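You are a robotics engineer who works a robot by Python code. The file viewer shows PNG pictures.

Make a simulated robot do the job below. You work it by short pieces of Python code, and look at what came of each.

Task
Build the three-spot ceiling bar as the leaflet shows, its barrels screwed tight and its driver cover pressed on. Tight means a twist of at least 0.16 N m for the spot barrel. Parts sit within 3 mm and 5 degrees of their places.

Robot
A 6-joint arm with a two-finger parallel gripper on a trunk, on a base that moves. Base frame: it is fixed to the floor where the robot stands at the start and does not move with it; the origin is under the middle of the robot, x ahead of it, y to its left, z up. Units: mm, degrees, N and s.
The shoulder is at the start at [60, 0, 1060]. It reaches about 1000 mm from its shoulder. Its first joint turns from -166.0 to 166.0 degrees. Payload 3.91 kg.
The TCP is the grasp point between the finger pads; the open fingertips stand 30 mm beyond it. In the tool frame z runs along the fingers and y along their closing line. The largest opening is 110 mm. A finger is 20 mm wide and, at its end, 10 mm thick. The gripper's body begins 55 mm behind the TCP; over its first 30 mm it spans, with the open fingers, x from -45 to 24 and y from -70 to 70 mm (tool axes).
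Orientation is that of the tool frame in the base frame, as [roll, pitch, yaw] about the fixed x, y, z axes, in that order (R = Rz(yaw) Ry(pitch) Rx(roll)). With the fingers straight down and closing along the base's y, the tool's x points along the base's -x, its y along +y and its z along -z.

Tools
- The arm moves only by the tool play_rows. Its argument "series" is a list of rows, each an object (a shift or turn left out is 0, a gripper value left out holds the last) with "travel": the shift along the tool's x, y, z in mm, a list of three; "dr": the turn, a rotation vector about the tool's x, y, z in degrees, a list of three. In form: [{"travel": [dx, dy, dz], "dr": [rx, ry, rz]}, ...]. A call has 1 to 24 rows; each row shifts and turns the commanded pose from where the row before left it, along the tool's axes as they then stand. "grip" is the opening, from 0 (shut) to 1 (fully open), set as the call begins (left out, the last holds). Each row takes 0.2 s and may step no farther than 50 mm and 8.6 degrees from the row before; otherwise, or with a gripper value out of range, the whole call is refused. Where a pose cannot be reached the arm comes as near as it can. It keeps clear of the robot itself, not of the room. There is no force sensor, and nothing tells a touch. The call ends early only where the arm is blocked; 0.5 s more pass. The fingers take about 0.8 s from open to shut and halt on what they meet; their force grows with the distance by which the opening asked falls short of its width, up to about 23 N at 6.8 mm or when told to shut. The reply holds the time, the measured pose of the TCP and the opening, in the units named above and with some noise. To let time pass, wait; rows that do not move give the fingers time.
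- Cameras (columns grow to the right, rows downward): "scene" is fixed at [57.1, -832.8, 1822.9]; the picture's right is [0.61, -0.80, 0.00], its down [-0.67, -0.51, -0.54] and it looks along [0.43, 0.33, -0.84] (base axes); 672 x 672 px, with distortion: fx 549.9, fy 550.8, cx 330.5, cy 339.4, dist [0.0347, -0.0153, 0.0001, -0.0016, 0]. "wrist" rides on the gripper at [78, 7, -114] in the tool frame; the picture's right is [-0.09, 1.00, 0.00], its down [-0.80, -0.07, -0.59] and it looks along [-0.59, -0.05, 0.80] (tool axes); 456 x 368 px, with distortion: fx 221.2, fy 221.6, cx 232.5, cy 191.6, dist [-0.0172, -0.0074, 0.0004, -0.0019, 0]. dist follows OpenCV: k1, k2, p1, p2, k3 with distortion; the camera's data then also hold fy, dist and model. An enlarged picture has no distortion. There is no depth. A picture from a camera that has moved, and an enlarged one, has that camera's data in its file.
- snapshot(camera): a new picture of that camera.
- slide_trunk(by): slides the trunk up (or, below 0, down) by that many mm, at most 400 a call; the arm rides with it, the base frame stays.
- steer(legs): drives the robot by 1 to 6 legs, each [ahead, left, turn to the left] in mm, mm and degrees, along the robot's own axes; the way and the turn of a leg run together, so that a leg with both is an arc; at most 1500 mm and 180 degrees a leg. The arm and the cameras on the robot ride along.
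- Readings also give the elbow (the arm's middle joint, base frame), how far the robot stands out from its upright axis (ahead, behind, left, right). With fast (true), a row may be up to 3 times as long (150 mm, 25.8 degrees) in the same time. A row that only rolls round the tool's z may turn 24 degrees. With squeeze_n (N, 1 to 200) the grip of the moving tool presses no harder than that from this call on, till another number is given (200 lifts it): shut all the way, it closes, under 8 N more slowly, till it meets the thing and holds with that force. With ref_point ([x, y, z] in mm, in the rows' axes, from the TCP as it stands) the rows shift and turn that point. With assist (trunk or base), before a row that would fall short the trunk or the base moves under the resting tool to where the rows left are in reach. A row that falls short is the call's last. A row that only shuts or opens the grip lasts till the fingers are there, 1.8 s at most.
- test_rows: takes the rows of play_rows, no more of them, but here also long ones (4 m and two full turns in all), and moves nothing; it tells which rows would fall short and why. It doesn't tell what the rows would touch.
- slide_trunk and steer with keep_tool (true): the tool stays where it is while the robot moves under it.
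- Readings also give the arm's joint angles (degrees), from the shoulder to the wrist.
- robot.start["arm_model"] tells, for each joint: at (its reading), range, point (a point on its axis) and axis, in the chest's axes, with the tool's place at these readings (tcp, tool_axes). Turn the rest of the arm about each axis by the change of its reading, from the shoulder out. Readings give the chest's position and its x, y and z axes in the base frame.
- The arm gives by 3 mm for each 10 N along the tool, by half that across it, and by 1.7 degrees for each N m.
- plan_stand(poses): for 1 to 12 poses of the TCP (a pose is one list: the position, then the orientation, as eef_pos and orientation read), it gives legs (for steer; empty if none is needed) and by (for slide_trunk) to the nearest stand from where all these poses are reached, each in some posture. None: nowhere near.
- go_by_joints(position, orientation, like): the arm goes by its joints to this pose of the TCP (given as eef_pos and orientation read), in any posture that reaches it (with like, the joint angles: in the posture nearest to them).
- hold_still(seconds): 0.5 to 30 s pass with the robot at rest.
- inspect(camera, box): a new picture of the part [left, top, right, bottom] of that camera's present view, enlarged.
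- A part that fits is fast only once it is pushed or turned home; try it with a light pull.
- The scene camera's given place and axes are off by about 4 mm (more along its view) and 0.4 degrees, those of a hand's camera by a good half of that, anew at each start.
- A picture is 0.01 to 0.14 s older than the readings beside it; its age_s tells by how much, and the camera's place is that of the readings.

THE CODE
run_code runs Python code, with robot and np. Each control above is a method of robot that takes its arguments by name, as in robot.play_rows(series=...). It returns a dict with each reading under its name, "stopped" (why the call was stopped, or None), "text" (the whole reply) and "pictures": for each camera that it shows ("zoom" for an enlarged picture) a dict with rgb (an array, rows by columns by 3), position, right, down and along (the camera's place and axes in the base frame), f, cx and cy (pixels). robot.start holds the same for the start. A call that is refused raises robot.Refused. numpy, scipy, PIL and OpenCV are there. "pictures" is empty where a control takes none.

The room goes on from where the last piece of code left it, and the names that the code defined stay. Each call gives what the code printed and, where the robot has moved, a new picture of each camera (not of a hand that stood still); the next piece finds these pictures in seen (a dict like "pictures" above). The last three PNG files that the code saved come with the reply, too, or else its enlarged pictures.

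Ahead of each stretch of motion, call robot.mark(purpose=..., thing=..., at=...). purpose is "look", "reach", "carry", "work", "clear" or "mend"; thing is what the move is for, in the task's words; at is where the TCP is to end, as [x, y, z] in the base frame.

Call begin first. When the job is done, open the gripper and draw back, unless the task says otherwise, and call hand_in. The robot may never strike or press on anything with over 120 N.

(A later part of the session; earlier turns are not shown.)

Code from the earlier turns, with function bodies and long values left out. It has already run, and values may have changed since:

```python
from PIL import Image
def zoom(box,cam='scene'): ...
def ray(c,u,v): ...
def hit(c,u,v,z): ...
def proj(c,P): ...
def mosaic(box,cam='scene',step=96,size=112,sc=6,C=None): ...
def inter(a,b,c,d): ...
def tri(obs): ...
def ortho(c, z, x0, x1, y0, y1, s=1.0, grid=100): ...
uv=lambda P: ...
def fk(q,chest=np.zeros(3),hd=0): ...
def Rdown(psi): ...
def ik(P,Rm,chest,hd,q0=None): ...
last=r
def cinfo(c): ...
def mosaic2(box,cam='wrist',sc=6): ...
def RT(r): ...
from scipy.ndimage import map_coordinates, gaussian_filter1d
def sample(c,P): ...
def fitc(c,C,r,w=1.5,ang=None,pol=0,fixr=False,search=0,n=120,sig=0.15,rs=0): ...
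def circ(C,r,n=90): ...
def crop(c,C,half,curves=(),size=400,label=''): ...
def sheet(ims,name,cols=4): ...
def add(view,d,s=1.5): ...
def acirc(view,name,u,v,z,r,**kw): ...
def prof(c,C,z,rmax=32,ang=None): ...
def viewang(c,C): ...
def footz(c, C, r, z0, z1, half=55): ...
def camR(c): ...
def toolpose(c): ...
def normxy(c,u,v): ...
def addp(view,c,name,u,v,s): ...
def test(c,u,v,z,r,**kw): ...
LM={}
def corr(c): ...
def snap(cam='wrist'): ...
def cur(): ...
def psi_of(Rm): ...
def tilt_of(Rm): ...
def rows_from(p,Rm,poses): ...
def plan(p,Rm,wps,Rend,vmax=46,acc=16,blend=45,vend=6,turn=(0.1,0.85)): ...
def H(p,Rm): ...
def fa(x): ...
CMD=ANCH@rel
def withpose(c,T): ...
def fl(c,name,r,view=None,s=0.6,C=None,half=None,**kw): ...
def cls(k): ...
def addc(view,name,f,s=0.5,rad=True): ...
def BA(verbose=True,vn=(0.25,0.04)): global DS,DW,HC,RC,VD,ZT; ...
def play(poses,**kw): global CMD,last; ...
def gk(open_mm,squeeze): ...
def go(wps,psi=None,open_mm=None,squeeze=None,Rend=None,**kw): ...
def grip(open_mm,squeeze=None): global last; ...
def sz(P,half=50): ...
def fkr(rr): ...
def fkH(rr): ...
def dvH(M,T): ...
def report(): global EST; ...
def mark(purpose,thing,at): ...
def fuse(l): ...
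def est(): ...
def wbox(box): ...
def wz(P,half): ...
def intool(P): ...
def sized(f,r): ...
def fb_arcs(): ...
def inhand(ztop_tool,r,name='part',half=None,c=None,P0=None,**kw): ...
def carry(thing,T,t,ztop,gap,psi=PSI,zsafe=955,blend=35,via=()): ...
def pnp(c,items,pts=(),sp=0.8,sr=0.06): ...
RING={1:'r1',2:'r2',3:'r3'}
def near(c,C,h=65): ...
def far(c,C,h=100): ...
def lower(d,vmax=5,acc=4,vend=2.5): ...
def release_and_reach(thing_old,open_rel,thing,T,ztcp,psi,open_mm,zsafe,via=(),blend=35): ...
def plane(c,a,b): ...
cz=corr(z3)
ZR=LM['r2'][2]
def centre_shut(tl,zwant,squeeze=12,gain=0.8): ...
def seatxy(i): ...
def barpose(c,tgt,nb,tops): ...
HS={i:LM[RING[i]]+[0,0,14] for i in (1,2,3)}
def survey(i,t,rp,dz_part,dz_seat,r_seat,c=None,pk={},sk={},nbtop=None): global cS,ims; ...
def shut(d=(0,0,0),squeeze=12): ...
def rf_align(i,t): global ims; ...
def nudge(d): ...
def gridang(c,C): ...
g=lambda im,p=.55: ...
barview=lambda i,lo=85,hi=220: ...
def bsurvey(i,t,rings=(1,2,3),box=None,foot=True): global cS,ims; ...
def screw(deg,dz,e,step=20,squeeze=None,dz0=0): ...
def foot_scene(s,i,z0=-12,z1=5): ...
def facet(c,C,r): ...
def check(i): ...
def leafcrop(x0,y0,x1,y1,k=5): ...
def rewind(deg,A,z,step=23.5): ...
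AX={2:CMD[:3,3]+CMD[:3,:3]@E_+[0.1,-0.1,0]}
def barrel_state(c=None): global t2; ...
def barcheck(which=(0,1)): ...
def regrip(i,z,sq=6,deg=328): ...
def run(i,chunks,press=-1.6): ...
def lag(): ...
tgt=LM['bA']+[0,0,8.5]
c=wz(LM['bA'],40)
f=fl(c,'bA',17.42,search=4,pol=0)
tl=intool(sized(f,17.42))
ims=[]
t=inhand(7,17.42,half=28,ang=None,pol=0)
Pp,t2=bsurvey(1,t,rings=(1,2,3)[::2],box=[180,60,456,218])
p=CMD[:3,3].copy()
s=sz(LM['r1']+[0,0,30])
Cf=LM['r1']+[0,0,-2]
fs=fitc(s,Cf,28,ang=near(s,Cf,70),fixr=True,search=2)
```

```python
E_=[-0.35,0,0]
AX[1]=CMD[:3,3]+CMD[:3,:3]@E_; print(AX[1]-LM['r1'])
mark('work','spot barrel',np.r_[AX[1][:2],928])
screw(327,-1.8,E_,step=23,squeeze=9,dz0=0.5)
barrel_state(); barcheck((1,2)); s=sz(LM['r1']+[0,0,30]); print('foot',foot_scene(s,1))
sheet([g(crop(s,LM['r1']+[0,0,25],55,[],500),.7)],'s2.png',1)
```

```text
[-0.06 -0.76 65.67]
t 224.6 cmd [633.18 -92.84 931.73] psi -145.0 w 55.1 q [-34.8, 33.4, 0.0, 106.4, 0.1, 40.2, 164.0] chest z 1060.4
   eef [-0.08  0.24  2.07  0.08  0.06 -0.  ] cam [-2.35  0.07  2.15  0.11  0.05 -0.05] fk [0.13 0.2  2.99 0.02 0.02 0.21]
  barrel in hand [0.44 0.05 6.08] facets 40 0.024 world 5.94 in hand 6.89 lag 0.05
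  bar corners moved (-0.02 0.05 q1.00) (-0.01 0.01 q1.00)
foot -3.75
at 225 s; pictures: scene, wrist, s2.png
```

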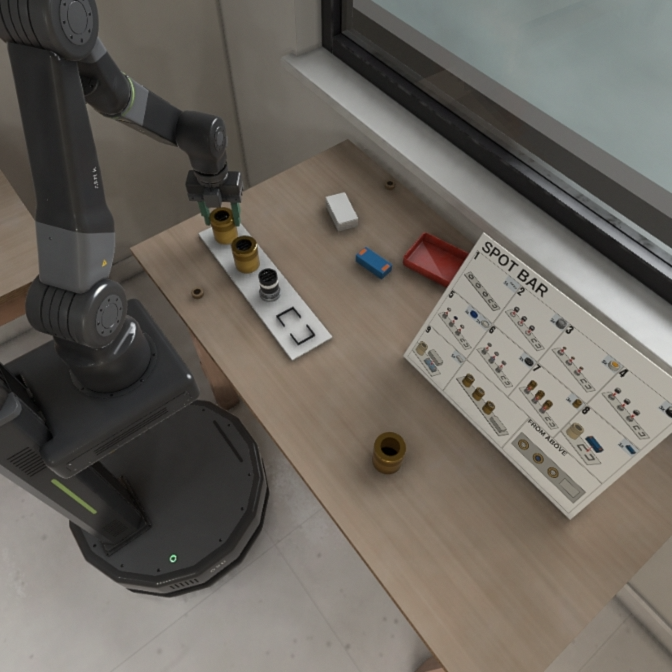

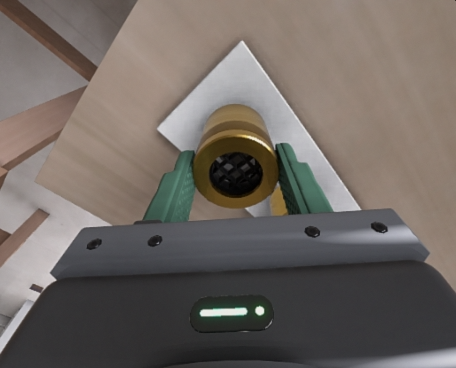

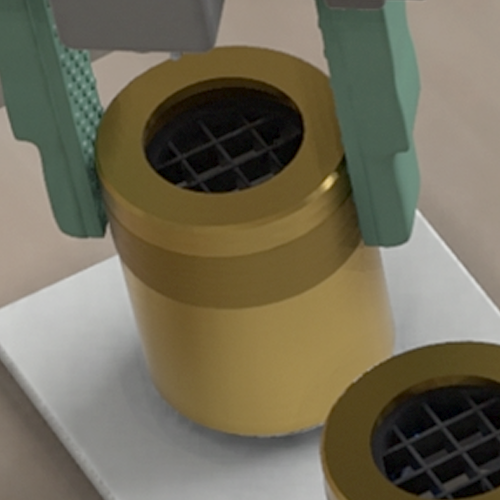

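```python
def stroke(i,z,deg=328,back=328,sq=8):
    regrip(i,z,sq=sq,deg=back)
    ih0,_,_=barrel_state(); e=[float(np.clip(t2[0]-0.75,-2,2)),0,0]
    screw(deg,-deg/180,e,step=23,dz0=-1.6)
    ih,lg,ph=barrel_state(); mv=barcheck((1,2) if i==1 else (0,2)); s=sz(LM[RING[i]]+[0,0,30]); print('  foot',foot_scene(s,i))
    sheet([g(crop(s,LM[RING[i]]+[0,0,25],55,[],500),.7)],'s2.png',1)
    return abs((ih-ih0+4.5)%9-4.5)<0.5 and lg<0.5 and mv<0.8
ok=stroke(1,934)
if ok: ok=stroke(1,932)
print(ok)
```

```text
t 225.1 cmd [633.18 -92.84 931.73] psi -145.0 w 70.0 q [-34.7, 33.7, 0.0, 106.4, 0.1, 39.8, 164.0] chest z 1061.0
   eef [ 1.32  0.34 -0.93  0.08  0.06 -0.1 ] cam [ 0.84 -0.    0.29  0.02  0.03  0.03] fk [ 0.99 -0.53  1.23  0.07 -0.03  0.09]
t 228.5 cmd [632.9  -93.04 934.  ] psi -177.0 w 70.0 q [-34.9, 33.3, 0.0, 106.5, -0.1, 40.3, -163.6] chest z 1061.2
   eef [ 0.8   1.14 -0.7  -0.21  0.19  0.1 ] cam [-1.27 -0.12  0.99 -0.07  0.21  0.09] fk [-0.51  0.24  1.75 -0.12  0.1   0.06]
t 230.3 cmd [632.9  -93.04 934.  ] psi -177.0 w 55.5 q [-34.8, 33.3, 0.0, 106.4, 0.1, 40.3, -163.8] chest z 1061.2
   eef [ 0.2   0.94  0.3  -0.11  0.09  0.1 ] cam [-0.69  0.25  1.17  0.05  0.12  0.14] fk [0.05 0.32 1.99 0.03 0.04 0.01]
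  barrel in hand [0.46 0.05 6.41] facets 40 0.023 world 5.73 in hand 2.65 lag 0.08
t 233.9 cmd [632.84 -92.89 930.58] psi -145.0 w 55.5 q [-34.8, 33.7, 0.0, 106.4, 0.1, 40.0, 164.3] chest z 1061.2
   eef [ 0.46  0.29  1.52 -0.03  0.22  0.1 ] cam [-1.01  0.65  1.68 -0.01  0.12 -0.12] fk [ 0.18  0.16  2.75  0.    0.13 -0.09]
  barrel in hand [0.24 0.06 6.01] facets 40 0.022 world 1.85 in hand 2.89 lag -0.04
  bar corners moved (-0.02 0.05 q1.00) (-0.01 0.01 q1.00)
  foot -5.55
t 234.8 cmd [632.84 -92.89 930.58] psi -145.0 w 69.7 q [-34.8, 33.8, 0.0, 106.5, 0.1, 39.9, 164.3] chest z 1061.2
   eef [ 0.86  1.19  0.02 -0.09  0.3  -0.  ] cam [-0.77  1.04  1.43  0.04  0.28 -0.19] fk [-0.37 -0.09  1.65 -0.03  0.24 -0.09]
t 238.2 cmd [632.9  -93.04 932.  ] psi -177.0 w 69.7 q [-35.0, 33.6, 0.0, 106.5, -0.5, 40.1, -163.4] chest z 1061.2
   eef [ 0.3   1.54  1.   -0.4   0.08  0.2 ] cam [-1.39  1.14  0.76 -0.38  0.12  0.12] fk [ 0.06  0.19  2.03 -0.39  0.11  0.27]
t 239.7 cmd [632.9  -93.04 932.  ] psi -177.0 w 55.7 q [-34.9, 33.5, 0.0, 106.7, -0.2, 39.6, -163.7] chest z 1061.1
   eef [-0.2   1.94  0.6  -0.1  -0.01  0.3 ] cam [-0.58 -0.34  0.78 -0.11 -0.08  0.13] fk [-0.11  0.28  1.68 -0.08 -0.2   0.24]
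  barrel in hand [0.73 0.08 5.91] facets 40 0.023 world 1.41 in hand 7.19 lag 0.22
t 243.3 cmd [632.89 -93.03 928.58] psi -145.0 w 55.7 q [-34.9, 33.8, 0.0, 106.7, 0.0, 39.3, 164.2] chest z 1061.2
   eef [ 0.81  0.63  2.12  0.14 -0.02  0.2 ] cam [-0.55  0.79  2.89  0.1  -0.14 -0.01] fk [-0.3   0.75  3.19  0.04 -0.18  0.18]
  barrel in hand [0.7  0.06 5.9 ] facets 40 0.019 world 6.41 in hand 7.28 lag 0.13
  bar corners moved (-0.02 0.05 q1.00) (-0.02 0.00 q1.00)
  foot -7.35
True
at 243 s; pictures: scene, wrist, s2.png
```

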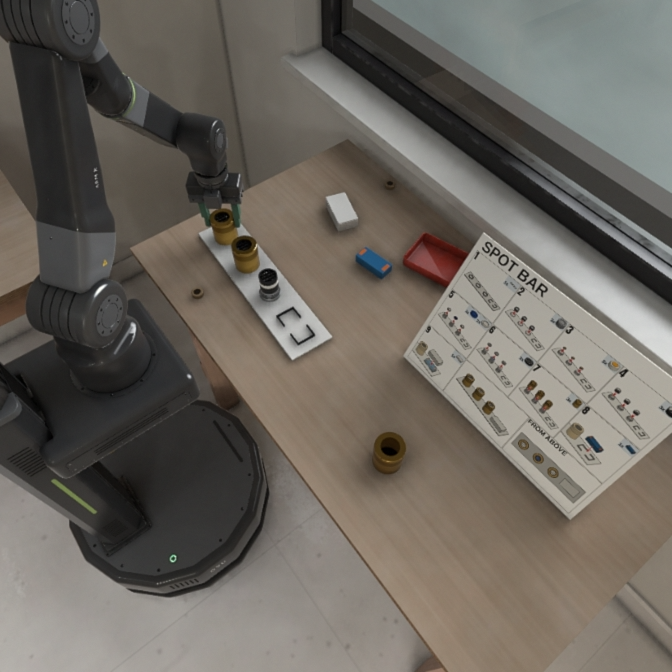

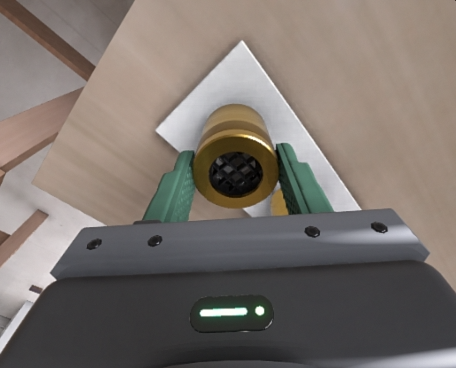

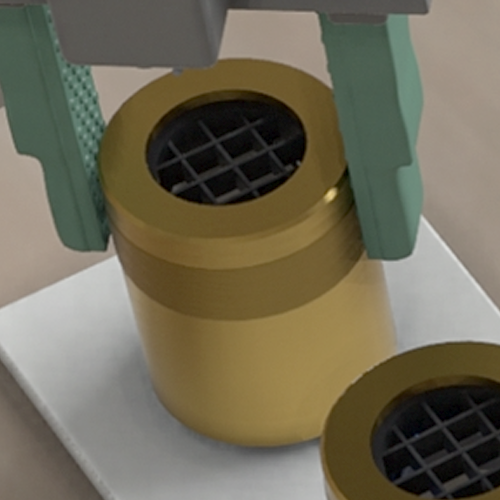

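```python
regrip(1,930,sq=12)
barrel_state(); e=[float(np.clip(t2[0]-0.75,-2,2)),0,0]
screw(94,-0.5,e,step=20,dz0=-1.6)
lag(); barrel_state(); barcheck((1,2)); s=sz(LM['r1']+[0,0,30]); print('  foot',foot_scene(s,1))
sheet([g(crop(s,LM['r1']+[0,0,25],55,[],500),.7)],'s2.png',1)
```

```text
t 244.0 cmd [632.89 -93.03 928.58] psi -145.0 w 69.7 q [-34.8, 34.0, 0.0, 106.7, 0.0, 39.2, 164.3] chest z 1061.1
   eef [0.61 0.63 1.12 0.08 0.06 0.2 ] cam [-0.37  0.09  0.55 -0.03  0.   -0.06] fk [ 0.08 -0.06  1.57  0.01 -0.06 -0.02]
t 247.5 cmd [632.9  -93.04 930.  ] psi -177.0 w 69.7 q [-34.8, 33.7, 0.0, 106.4, 0.1, 40.0, -164.0] chest z 1061.2
   eef [-0.3   0.44  1.8  -0.01  0.2   0.2 ] cam [-0.95 -0.15  1.01  0.01  0.16  0.01] fk [0.31 0.39 3.23 0.   0.14 0.21]
t 248.7 cmd [632.9  -93.04 930.  ] psi -177.0 w 55.5 q [-34.7, 33.7, 0.0, 106.5, 0.3, 39.7, -164.3] chest z 1061.2
   eef [-0.2   0.84  1.6   0.19  0.11  0.3 ] cam [-0.38 -0.1   0.9   0.2   0.07  0.18] fk [ 0.19  0.28  2.79  0.18 -0.01  0.26]
  barrel in hand [0.31 0.04 6.83] facets 40 0.019 world 6.2 in hand 2.95 lag 0.25
t 250.5 cmd [632.45 -93.51 927.9 ] psi 89.0 w 55.5 q [-34.8, 33.8, 0.0, 106.6, 0.1, 39.6, -70.6] chest z 1061.1
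   eef [ 0.95  1.71  2.9   0.1  -0.1   0.8 ] cam [-0.14  0.82  2.57 -0.02  0.02  0.59] fk [0.03 0.42 3.98 0.03 0.04 0.79]
  yaw lag [0.8  0.59 0.79] mean 0.76
  barrel in hand [0.12 0.07 6.7 ] facets 40 0.021 world 3.98 in hand 4.25 lag 0.73
  bar corners moved (-0.02 0.04 q1.00) (-0.02 -0.00 q1.00)
  foot -7.85
at 250 s; pictures: scene, wrist, s2.png
```

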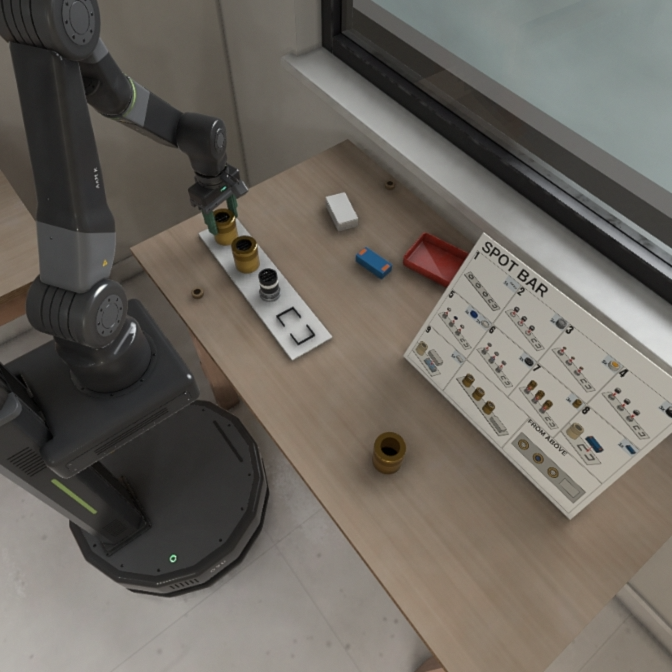

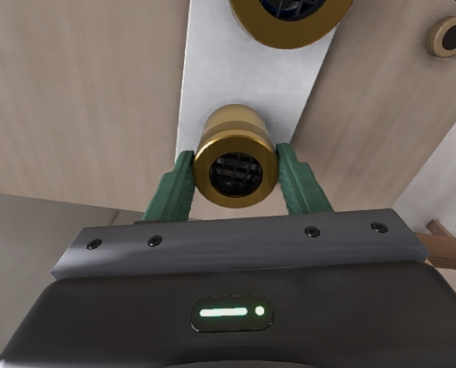

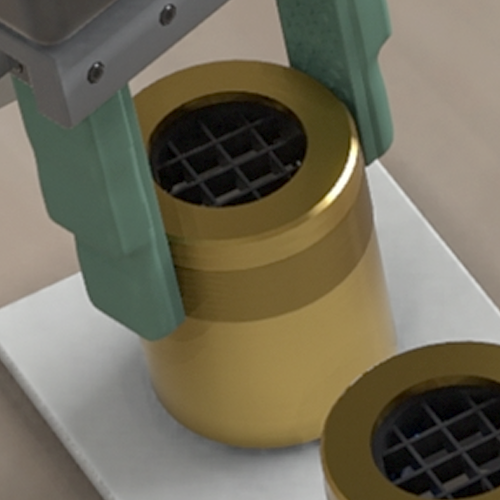

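```python
p=CMD[:3,3].copy(); mark('clear','spot barrel',[p[0],p[1],985]); grip(74,14)
tgt=LM['bC']+[0,0,7.5]; mark('reach','spot barrel',tgt)
go([np.r_[p[:2],982],np.r_[tgt[:2],982],tgt],psi=88,open_mm=76,blend=26,vend=3,acc=15,turn=(0.12,0.85))
c=wz(LM['bC'],36); ims=[]
f=fl(c,'bC',17.42,search=4,pol=0); tl=intool(sized(f,17.42)); print(intool(f['C']),tl)
s=sz(LM['r1']); print('foot',foot_scene(s,1)); ims.append(g(crop(s,LM['r1']+[0,0,25],50,[],400),.7))
sheet(ims,'s.png',2)
```

```text
t 251.6 cmd [632.45 -93.51 927.9 ] psi 89.0 w 74.1 q [-34.8, 34.0, 0.0, 106.7, 0.1, 39.3, -70.1] chest z 1061.1
   eef [0.15 2.11 1.3  0.   0.2  0.1 ] cam [0.42 1.41 0.39 0.01 0.13 0.1 ] fk [0.03 0.43 2.18 0.03 0.05 0.31]
t 256.5 cmd [ 413.4  -697.93  922.07] psi 88.0 w 75.8 q [50.1, 49.3, 0.0, 76.2, -0.3, 54.5, -153.6] chest z 1059.7
   eef [0.2  0.43 1.23 0.01 0.3  0.1 ] cam [1.02 1.52 1.23 0.03 0.24 0.08] fk [0.97 1.77 0.55 0.01 0.22 0.16]
bC [ 413.4  -699.38  914.57] d [-0.   -1.45  0.  ] r 17.53 inl 0.93
[2.44 0.49 8.73] [2.93 0.52 7.94]
foot -0.45
at 256 s; pictures: scene, wrist, s.png
```

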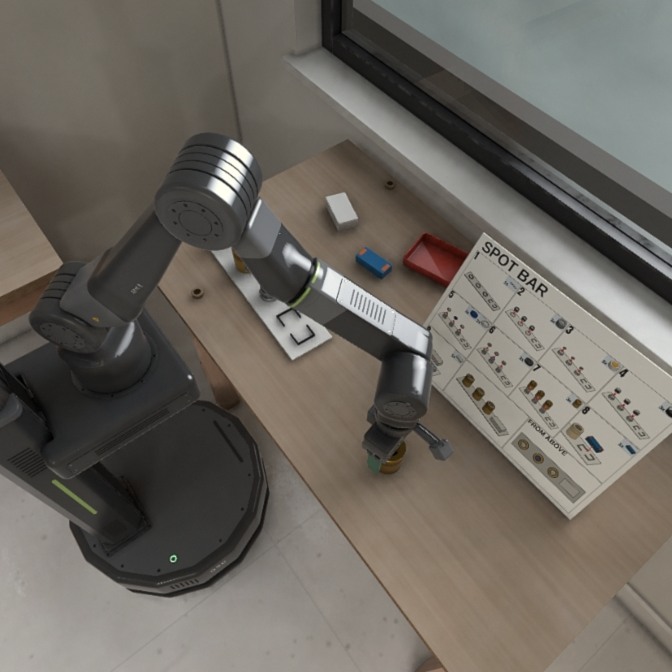

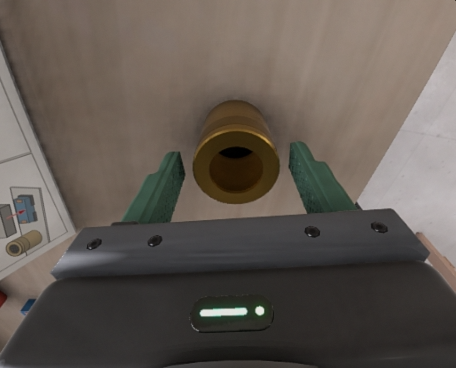

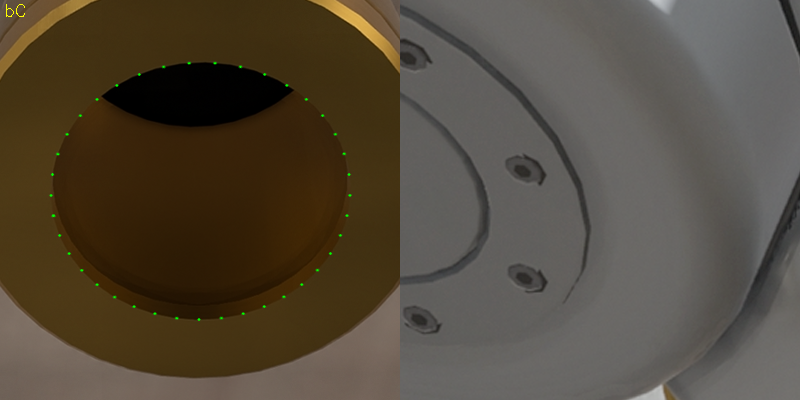

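```python
centre_shut(tl-[0.9,0,0],6.7,squeeze=14,gain=0.9)
ims=[]
t=inhand(6.7,17.42,half=28,ang=None,pol=0)
SH=np.array(last['chest position'])[:2]+60*np.array([np.cos(np.radians(-15.5)),np.sin(np.radians(-15.5))])
az=lambda P:np.degrees(np.arctan2(P[1]-SH[1],P[0]-SH[0]))
psiE=153.5; off=Rdown(psiE)@t; tgt=np.r_[HS[3][:2]+[0.9,-0.7]-off[:2],ZR+55-off[2]]; hov=tgt+[0,0,68]; p=CMD[:3,3].copy()
pl=plan(p,CMD[:3,:3],[np.r_[p[:2],1008],np.r_[hov[:2],1010],hov],CMD[:3,:3],vmax=42,blend=35)
a0,a1=az(p),az(hov); pl=[(P,Rdown(88+(psiE-88)*(az(P)-a0)/(a1-a0))) for P,_ in pl]
print(len(pl),max(abs(r['dr'][2]) for r in rows_from(p,CMD[:3,:3],pl)))
mark('carry','spot barrel',tgt)
play(pl)
Pp,t2=bsurvey(3,t,rings=(3,),box=[180,70,290,218])
s=sz(LM['r3']+[0,0,50]); Cf=(cS['tool']@np.r_[t2+[0,0,63.8],1])[:3]
fs=fitc(s,Cf,28,ang=near(s,Cf,70),fixr=True,search=2); print('scene foot',fs['C']-LM['r3'],fs['inl'])
sheet([g(crop(s,LM['r3']+[0,0,55],60,[circ(Cf,28,50),circ(LM['r3'],22.65,40)],600),.7)],'s2.png',1)
print('feet',[foot_scene(sz(LM[RING[i]]+[0,0,30]),i) for i in (1,2)])
```

```text
t 257.9 cmd [ 412.87 -699.74  920.83] psi 88.0 w 54.6 q [50.2, 49.6, 0.0, 75.6, -0.3, 54.8, -153.7] chest z 1059.7
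   eef [1.93 0.24 1.97 0.01 0.3  0.1 ] cam [ 1.42  0.2   0.98 -0.03  0.3   0.03] fk [1.79 0.59 1.58 0.01 0.22 0.16]
part [ 414.4  -699.62  915.6 ] d [-0.11 -0.1   0.  ] r 17.32 inl 0.93
  in hand [-0.34  0.08  7.4 ]  at assumed z [0.1  0.11 6.7 ]
15 8.147607324850792
t 261.9 cmd [ 570.51 -282.63  997.77] psi 153.5 w 54.6 q [-6.0, 20.6, 0.0, 110.8, -0.2, 48.5, -163.1] chest z 1059.6
   eef [ 0.29  1.83  1.23 -0.22 -0.    0.2 ] cam [-0.37  1.2   0.87 -0.14  0.03  0.13] fk [-0.24  0.07  1.51 -0.15 -0.06  0.22]
r3 [ 570.   -281.76  867.38] d [0.73 0.08 0.  ] r 22.65 inl 1.00
part [ 570.14 -281.07  991.42] d [ 0.01 -0.01  0.  ] r 17.43 inl 0.91
  in hand [-0.28  0.09  7.32]  at assumed z [-0.33  0.09  7.4 ]
  pnp [-0.7  -0.09  0.1  -0.    0.01 -0.  ] cost 0.7 hand-cmd [-0.74  1.43  1.15 -0.17 -0.    0.18]
TOP-collar [  0.22   0.67 124.21]
foot [ 569.66 -281.07  927.79] d [0.17 0.3  0.  ] r 28.00 inl 0.97
FOOT-collar [ 0.39  0.77 60.41] model [ 0.22  0.48 60.41]
scene foot [ 0.53  1.04 60.41] 0.9166666666666666
feet [np.float64(-7.85), np.float64(-7.9)]
at 262 s; pictures: scene, wrist, s.png, s2.png
```

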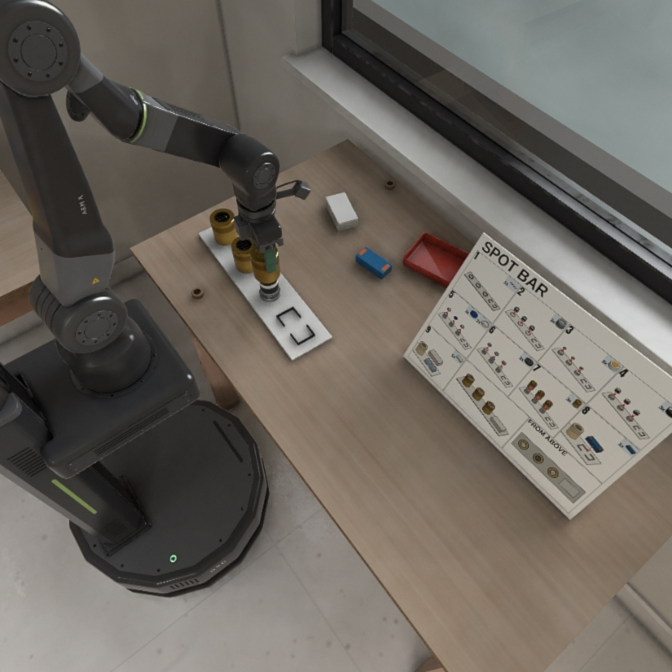

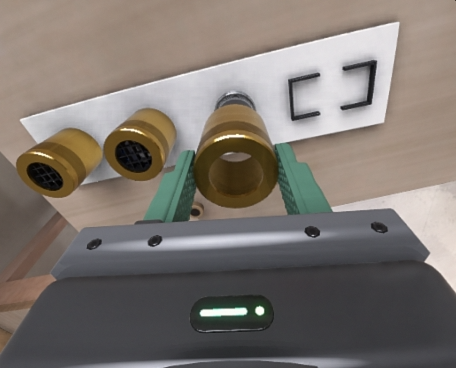

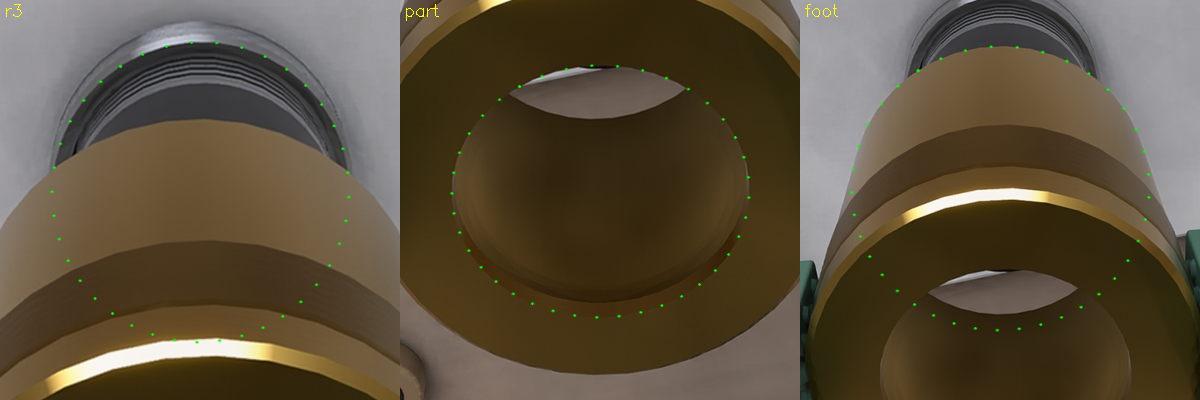

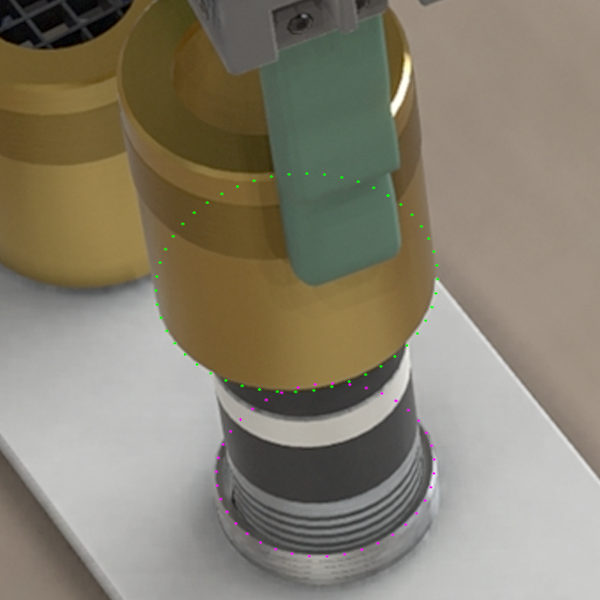

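```python
WB=wbox([275,15,410,135]); Image.fromarray(WB['rgb']).save('wb.png')
p=CMD[:3,3].copy()
go([p+[-0.4,0,-4],p+[-0.4,0,-64.2]],vmax=12,acc=3,vend=1.5,blend=2)
s=sz(LM['r3']+[0,0,30]); print('foot',foot_scene(s,3)); barrel_state()
Cf=LM['r3']+[0,0,-2]; fs=fitc(s,Cf,28,ang=near(s,Cf,70),fixr=True,search=2); print('scene foot',fs['C']-LM['r3'],fs['inl'])
sheet([g(crop(s,LM['r3']+[0,0,25],55,[circ(Cf,28,50)],600),.7)],'s2.png',1)
```

```text
t 263.8 cmd [ 570.11 -282.63  933.57] psi 153.5 w 53.8 q [-5.9, 29.1, 0.0, 113.9, -0.3, 37.1, -163.0] chest z 1059.8
   eef [ 1.39  0.23  4.53 -0.18  0.09  0.2 ] cam [ 0.34  1.16  4.91 -0.15  0.07  0.14] fk [-0.46 -0.96  4.01 -0.14  0.12  0.11]
foot -1.55
  barrel in hand [-0.76  0.1   8.24] facets 40 0.02 world 0.79 in hand 0.14 lag 0.15
scene foot [ 0.19  0.34 -2.  ] 0.8833333333333333
at 264 s; pictures: scene, wrist, wb.png, s2.png
```

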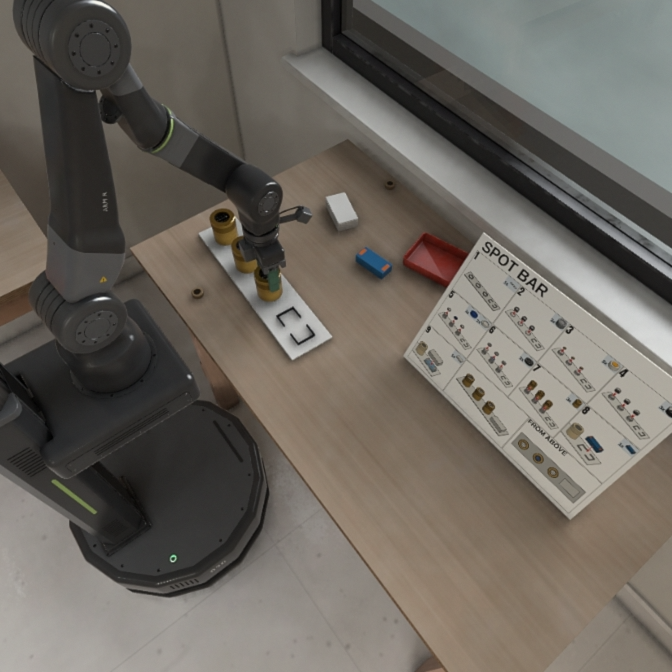

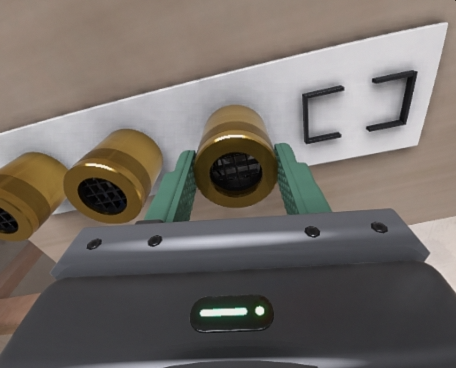

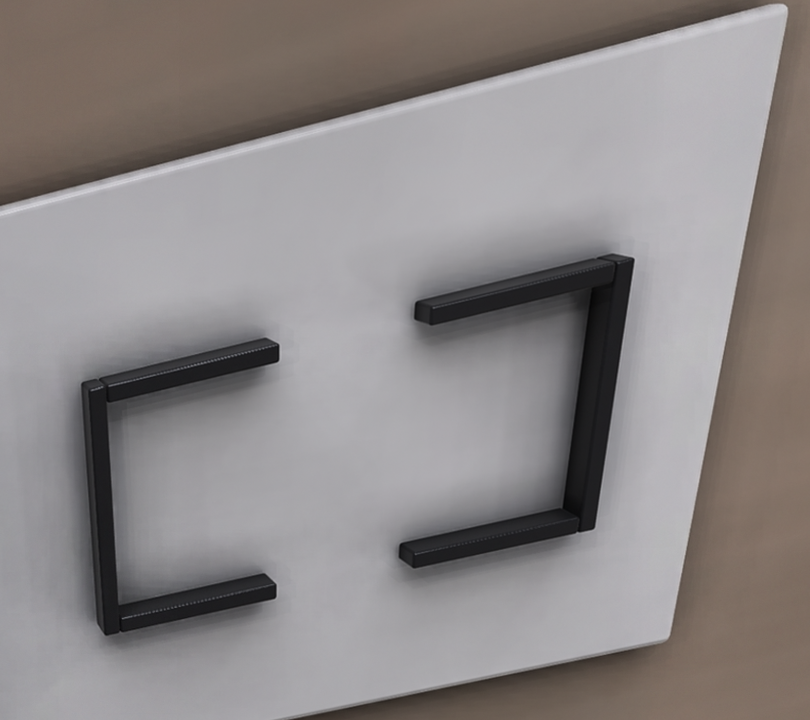

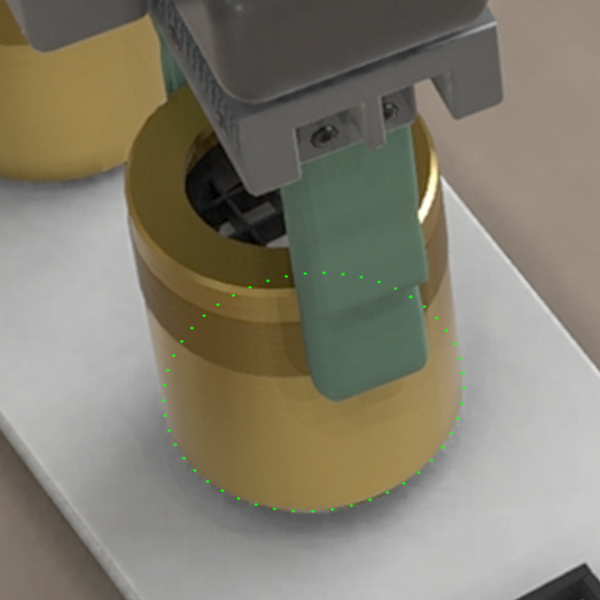

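```python
E_=[-1.15,0,0]
AX[3]=CMD[:3,3]+CMD[:3,:3]@E_; print(AX[3]-LM['r3'])
mark('work','spot barrel',np.r_[AX[3][:2],928])
screw(327,-1.8,E_,step=23,squeeze=9,dz0=1.2)
barrel_state(); barcheck((0,2)); s=sz(LM['r3']+[0,0,30]); print('foot',foot_scene(s,3))
sheet([g(crop(s,LM['r3']+[0,0,25],55,[],500),.7)],'s2.png',1)
```

```text
[-0.19 -0.27 66.19]
t 267.4 cmd [ 570.22 -281.98  932.97] psi -173.5 w 53.8 q [-5.8, 29.3, 0.0, 113.9, 0.3, 36.7, 163.2] chest z 1059.6
   eef [-0.02  1.48  2.63  0.11 -0.09  0.3 ] cam [ 0.58 -0.7   3.12  0.16 -0.23  0.17] fk [-0.   -0.54  2.86  0.16 -0.14  0.34]
  barrel in hand [-0.74  0.04  8.15] facets 40 0.021 world 7.42 in hand 0.65 lag 0.27
  bar corners moved (-0.05 0.10 q0.99) (0.12 -0.02 q1.00)
foot -3.35
at 267 s; pictures: scene, wrist, s2.png
```

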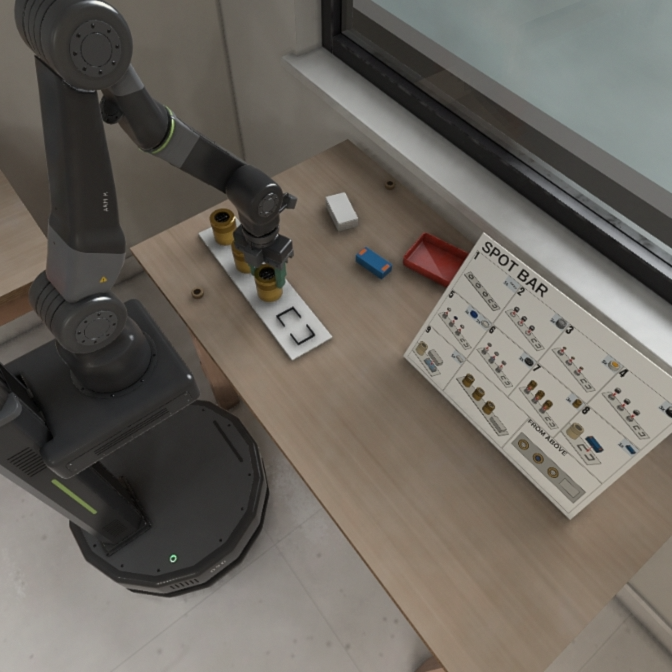

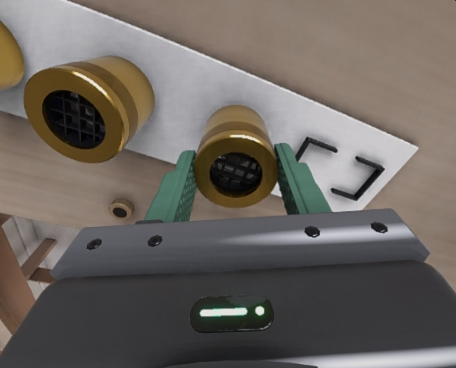

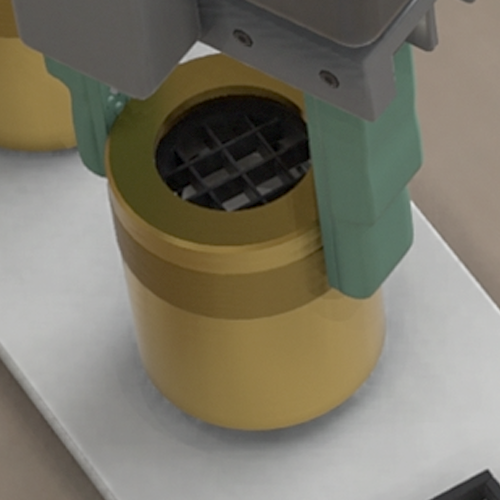

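```python
ok=stroke(3,934.5)
if ok: ok=stroke(3,932.5)
print(ok)
```

```text
t 268.2 cmd [ 570.22 -281.98  932.97] psi -173.5 w 70.1 q [-5.7, 29.7, 0.0, 114.0, 0.3, 36.2, 163.2] chest z 1059.5
   eef [-0.02  0.58 -0.57  0.11 -0.09  0.3 ] cam [ 1.53 -1.23 -1.47  0.15 -0.15  0.32] fk [ 0.23 -1.18 -0.15  0.17 -0.11  0.24]
t 271.7 cmd [ 569.08 -282.11  934.5 ] psi 154.5 w 70.1 q [-5.9, 29.4, 0.0, 114.0, 0.0, 36.8, -164.5] chest z 1059.6
   eef [ 0.82  1.61  1.5  -0.    0.22  0.3 ] cam [0.47 0.71 0.34 0.05 0.17 0.28] fk [ 0.58 -0.35  0.37  0.05  0.22  0.38]
t 273.3 cmd [ 569.08 -282.11  934.5 ] psi 154.5 w 54.6 q [-5.7, 29.4, 0.0, 114.1, 0.1, 36.6, -164.7] chest z 1059.5
   eef [0.42 1.21 1.5  0.04 0.09 0.3 ] cam [ 1.31 -1.36  1.05  0.   -0.04  0.26] fk [-0.28 -1.14 -0.05  0.09  0.11  0.3 ]
  barrel in hand [0.14 0.07 6.92] facets 40 0.015 world 6.74 in hand 4.95 lag 0.29
t 276.8 cmd [ 569.13 -281.78  931.08] psi -173.5 w 54.5 q [-6.0, 29.7, 0.0, 114.2, -0.2, 36.1, 164.3] chest z 1059.5
   eef [ 1.27  0.88  1.62  0.    0.   -0.2 ] cam [ 0.46 -0.3   1.4  -0.19  0.12 -0.2 ] fk [ 0.66 -0.77  1.48 -0.09  0.03 -0.16]
  barrel in hand [0.15 0.08 6.53] facets 24 0.012 world 12.86 in hand 6.55 lag -0.19
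  bar corners moved (-0.05 0.10 q0.99) (0.13 -0.02 q1.00)
  foot -5.1
False
at 277 s; pictures: scene, wrist, s2.png
```

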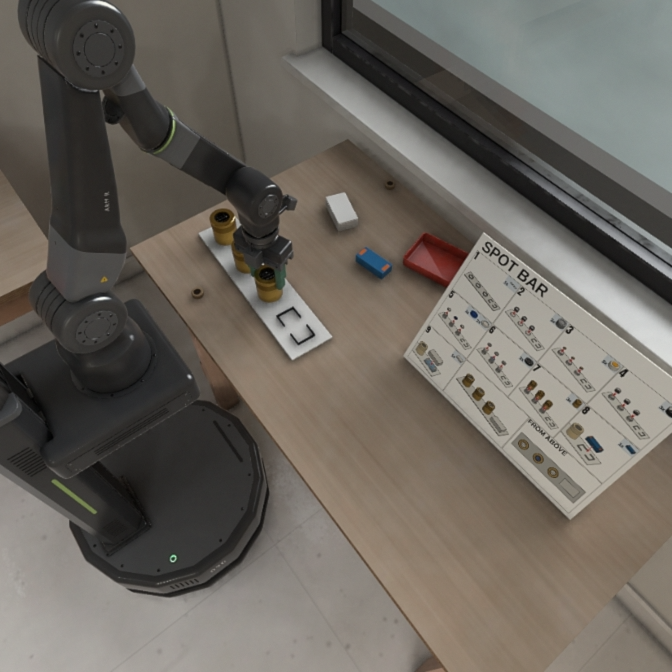

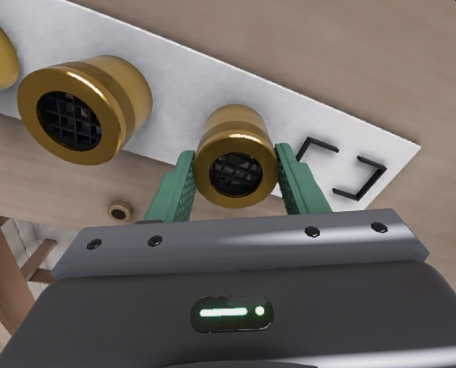

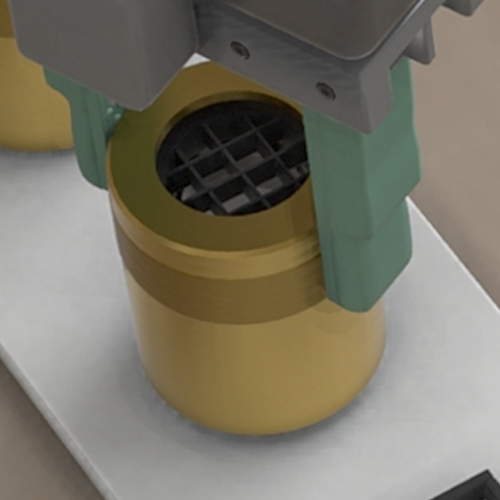

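```python
def facet(c,C,r):
    a=np.linspace(0,2*np.pi,720,endpoint=False); e=np.stack([np.cos(a),np.sin(a),0*a],-1); tt=np.arange(-.6,.6,.02)
    im,ok=sample(c,C+e[:,None,:]*(r+tt)[None,:,None]); gq=np.linalg.norm(gaussian_filter1d(im,5,axis=1,order=1),axis=2)
    w=np.clip(gq-0.5*gq.max(1,keepdims=True),0,None); d=(w*tt).sum(1)/np.maximum(w.sum(1),1e-9)
    from scipy.ndimage import median_filter
    d=np.clip(d-median_filter(d,37,mode='wrap'),-.06,.06); o=(d*np.exp(40j*a)).mean()*2
    return 40,round(abs(o),3),round(np.degrees(np.angle(o))/40%9,2)
ok=stroke(3,932.5); print(ok)
```

```text
t 277.5 cmd [ 569.13 -281.78  931.08] psi -173.5 w 70.3 q [-5.9, 29.9, 0.0, 114.2, -0.2, 36.0, 163.7] chest z 1059.6
   eef [ 1.57 -0.82 -0.08 -0.12  0.19  0.4 ] cam [-0.32  0.3   0.89 -0.12  0.12  0.28] fk [ 0.48 -1.16  0.36 -0.08  0.14  0.35]
t 281.1 cmd [ 569.08 -282.11  932.5 ] psi 154.5 w 70.3 q [-5.9, 29.6, 0.0, 114.1, 0.0, 36.4, -164.6] chest z 1059.6
   eef [ 0.52  0.41  1.8   0.09 -0.04  0.5 ] cam [-0.8   0.46  0.6  -0.01  0.09  0.47] fk [ 0.57 -0.36  0.91  0.03  0.12  0.48]
t 282.8 cmd [ 569.08 -282.11  932.5 ] psi 154.5 w 54.5 q [-5.9, 29.6, 0.0, 114.0, -0.1, 36.7, -164.1] chest z 1059.5
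   eef [0.92 0.21 1.   0.08 0.4  0.1 ] cam [ 0.23 -0.14  0.84 -0.1   0.35 -0.02] fk [ 0.44 -0.88  1.13  0.02  0.33  0.06]
  barrel in hand [0.34 0.09 7.45] facets 40 0.017 world 1.86 in hand 0.32 lag 0.04
t 286.4 cmd [ 569.11 -281.89  929.08] psi -173.5 w 54.4 q [-5.8, 29.9, 0.0, 114.2, 0.0, 35.9, 163.7] chest z 1059.6
   eef [ 0.99  0.49  2.52 -0.01  0.1   0.1 ] cam [-0.75  0.48  3.02 -0.04  0.14  0.04] fk [ 0.17 -1.09  2.41  0.01 -0.01  0.08]
  barrel in hand [0.47 0.06 7.2 ] facets 40 0.021 world 6.51 in hand 8.94 lag 0.07
  bar corners moved (-0.05 0.11 q0.99) (0.12 -0.02 q1.00)
  foot -6.9
True
at 286 s; pictures: scene, wrist, s2.png
```

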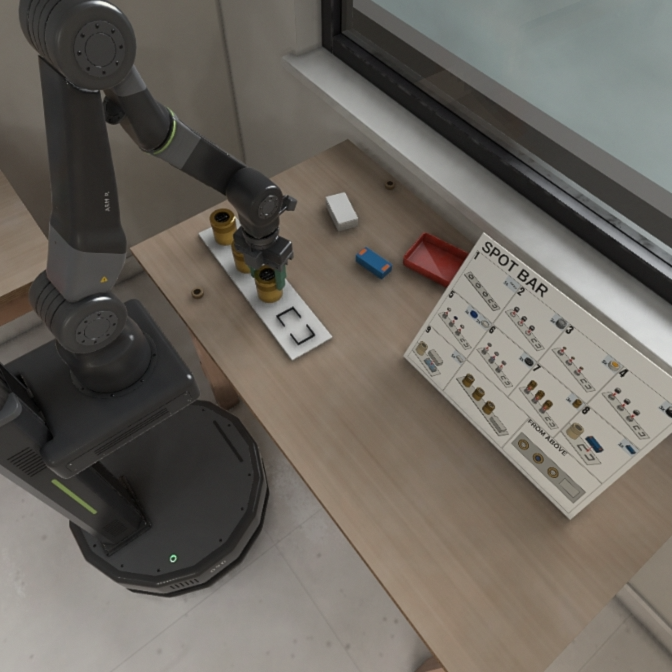

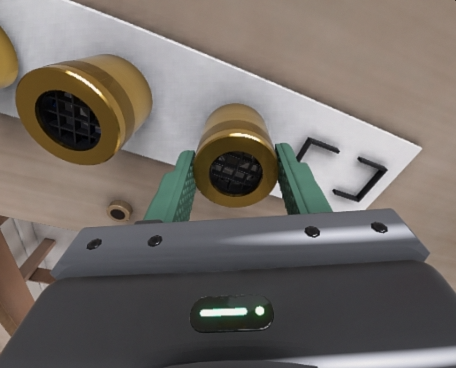

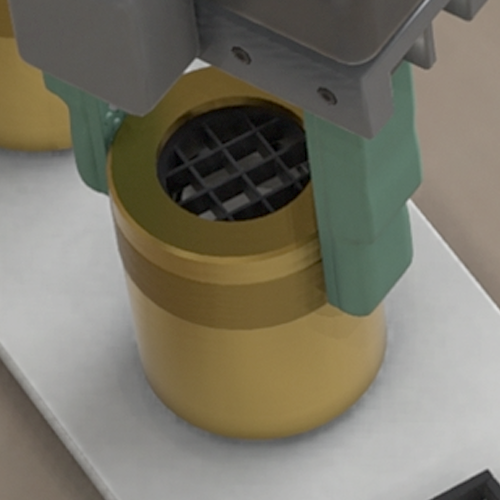

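```python
regrip(3,930.5,sq=12)
barrel_state(); e=[float(np.clip(t2[0]-0.75,-2,2)),0,0]
screw(94,-0.5,e,step=20,dz0=-1.6)
lag(); barrel_state(); barcheck((0,2)); s=sz(LM['r3']+[0,0,30]); print('  foot',foot_scene(s,3))
sheet([g(crop(s,LM['r3']+[0,0,25],55,[],500),.7)],'s2.png',1)
```

```text
t 287.1 cmd [ 569.11 -281.89  929.08] psi -173.5 w 69.8 q [-5.8, 30.2, 0.0, 114.2, 0.0, 35.8, 163.7] chest z 1059.5
   eef [ 1.09  0.69  0.52 -0.01  0.1   0.1 ] cam [-0.34 -0.58  1.9   0.06  0.13 -0.14] fk [ 0.32 -1.08  0.36  0.05  0.21  0.09]
t 290.5 cmd [ 569.08 -282.11  930.5 ] psi 154.5 w 69.8 q [-6.1, 29.9, 0.0, 114.3, -0.4, 36.0, -164.1] chest z 1059.6
   eef [ 1.32 -0.39  1.1  -0.32  0.26  0.6 ] cam [ 1.01  0.04  1.17 -0.25  0.2   0.42] fk [ 0.16  0.05  0.81 -0.19  0.25  0.51]
t 291.6 cmd [ 569.08 -282.11  930.5 ] psi 154.5 w 55.0 q [-5.8, 29.8, 0.0, 114.3, 0.0, 36.0, -164.6] chest z 1059.6
   eef [0.22 0.11 1.7  0.09 0.18 0.4 ] cam [-0.45 -0.03 -0.14  0.06  0.1   0.24] fk [-0.57 -0.79  1.14  0.03  0.11  0.38]
  barrel in hand [0.75 0.06 7.66] facets 40 0.016 world 6.17 in hand 4.33 lag 0.34
t 293.4 cmd [ 569.08 -282.11  928.4 ] psi 60.5 w 55.0 q [-5.8, 29.9, 0.0, 114.3, 0.1, 35.8, -70.9] chest z 1059.6
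   eef [ 0.32  0.21  3.3   0.09 -0.05  0.6 ] cam [ 0.32  0.35  3.21 -0.   -0.02  0.59] fk [-0.35 -0.86  2.62  0.08 -0.01  0.6 ]
  yaw lag [0.6  0.59 0.6 ] mean 0.63
  barrel in hand [0.74 0.06 7.69] facets 40 0.02 world 2.73 in hand 4.63 lag 0.60
  bar corners moved (-0.05 0.10 q0.99) (0.13 -0.02 q1.00)
  foot -7.4
at 293 s; pictures: scene, wrist, s2.png
```

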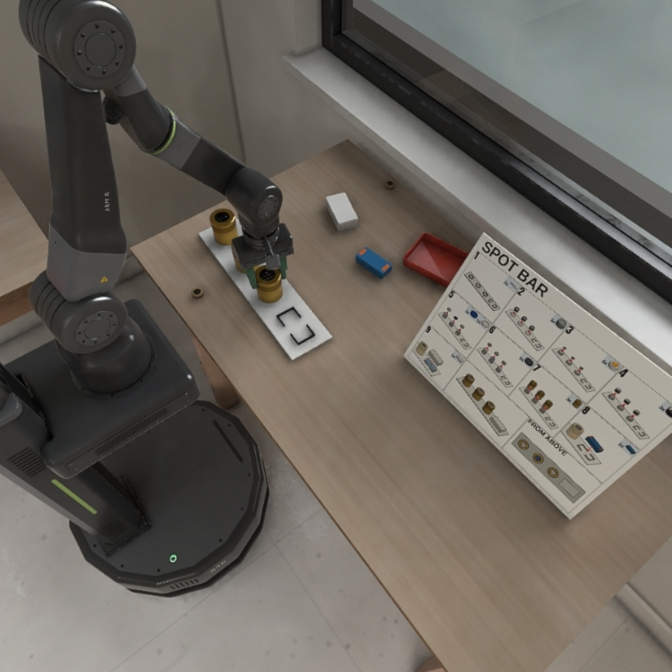

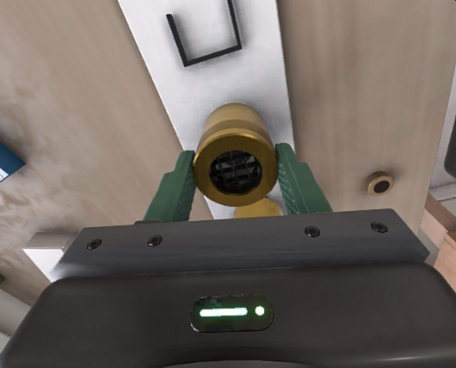

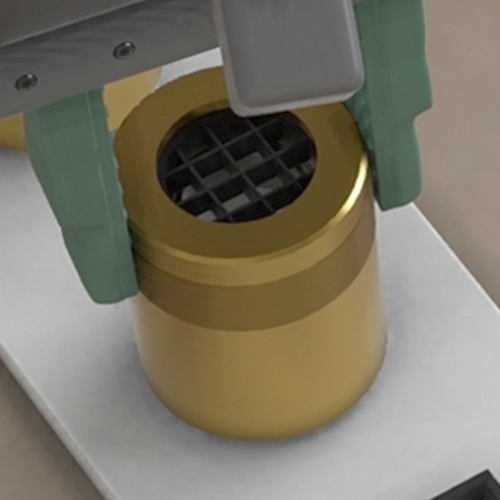

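```python
screw(6.5,0,e,step=6)
lag(); barrel_state(); barcheck((0,2)); s=sz(LM['r3']+[0,0,30]); print('  foot',foot_scene(s,3))
sheet([g(crop(s,LM['r3']+[0,0,25],55,[],500),.7)],'s2.png',1)
```

```text
t 294.1 cmd [ 569.08 -282.11  928.4 ] psi 54.0 w 55.5 q [-5.9, 30.0, 0.0, 114.2, -0.1, 35.8, -64.6] chest z 1059.6
   eef [0.12 0.81 1.9  0.   0.   0.9 ] cam [ 0.54  0.64  2.64 -0.12  0.04  1.03] fk [ 0.59 -0.51  2.54 -0.05  0.01  1.08]
  yaw lag [0.9  1.03 1.08] mean 1.03
  barrel in hand [1.16 0.07 7.32] facets 40 0.021 world 1.43 in hand 0.43 lag 1.00
  bar corners moved (-0.05 0.10 q0.99) (0.12 -0.02 q1.00)
  foot -7.4
at 294 s; pictures: scene, wrist, s2.png
```

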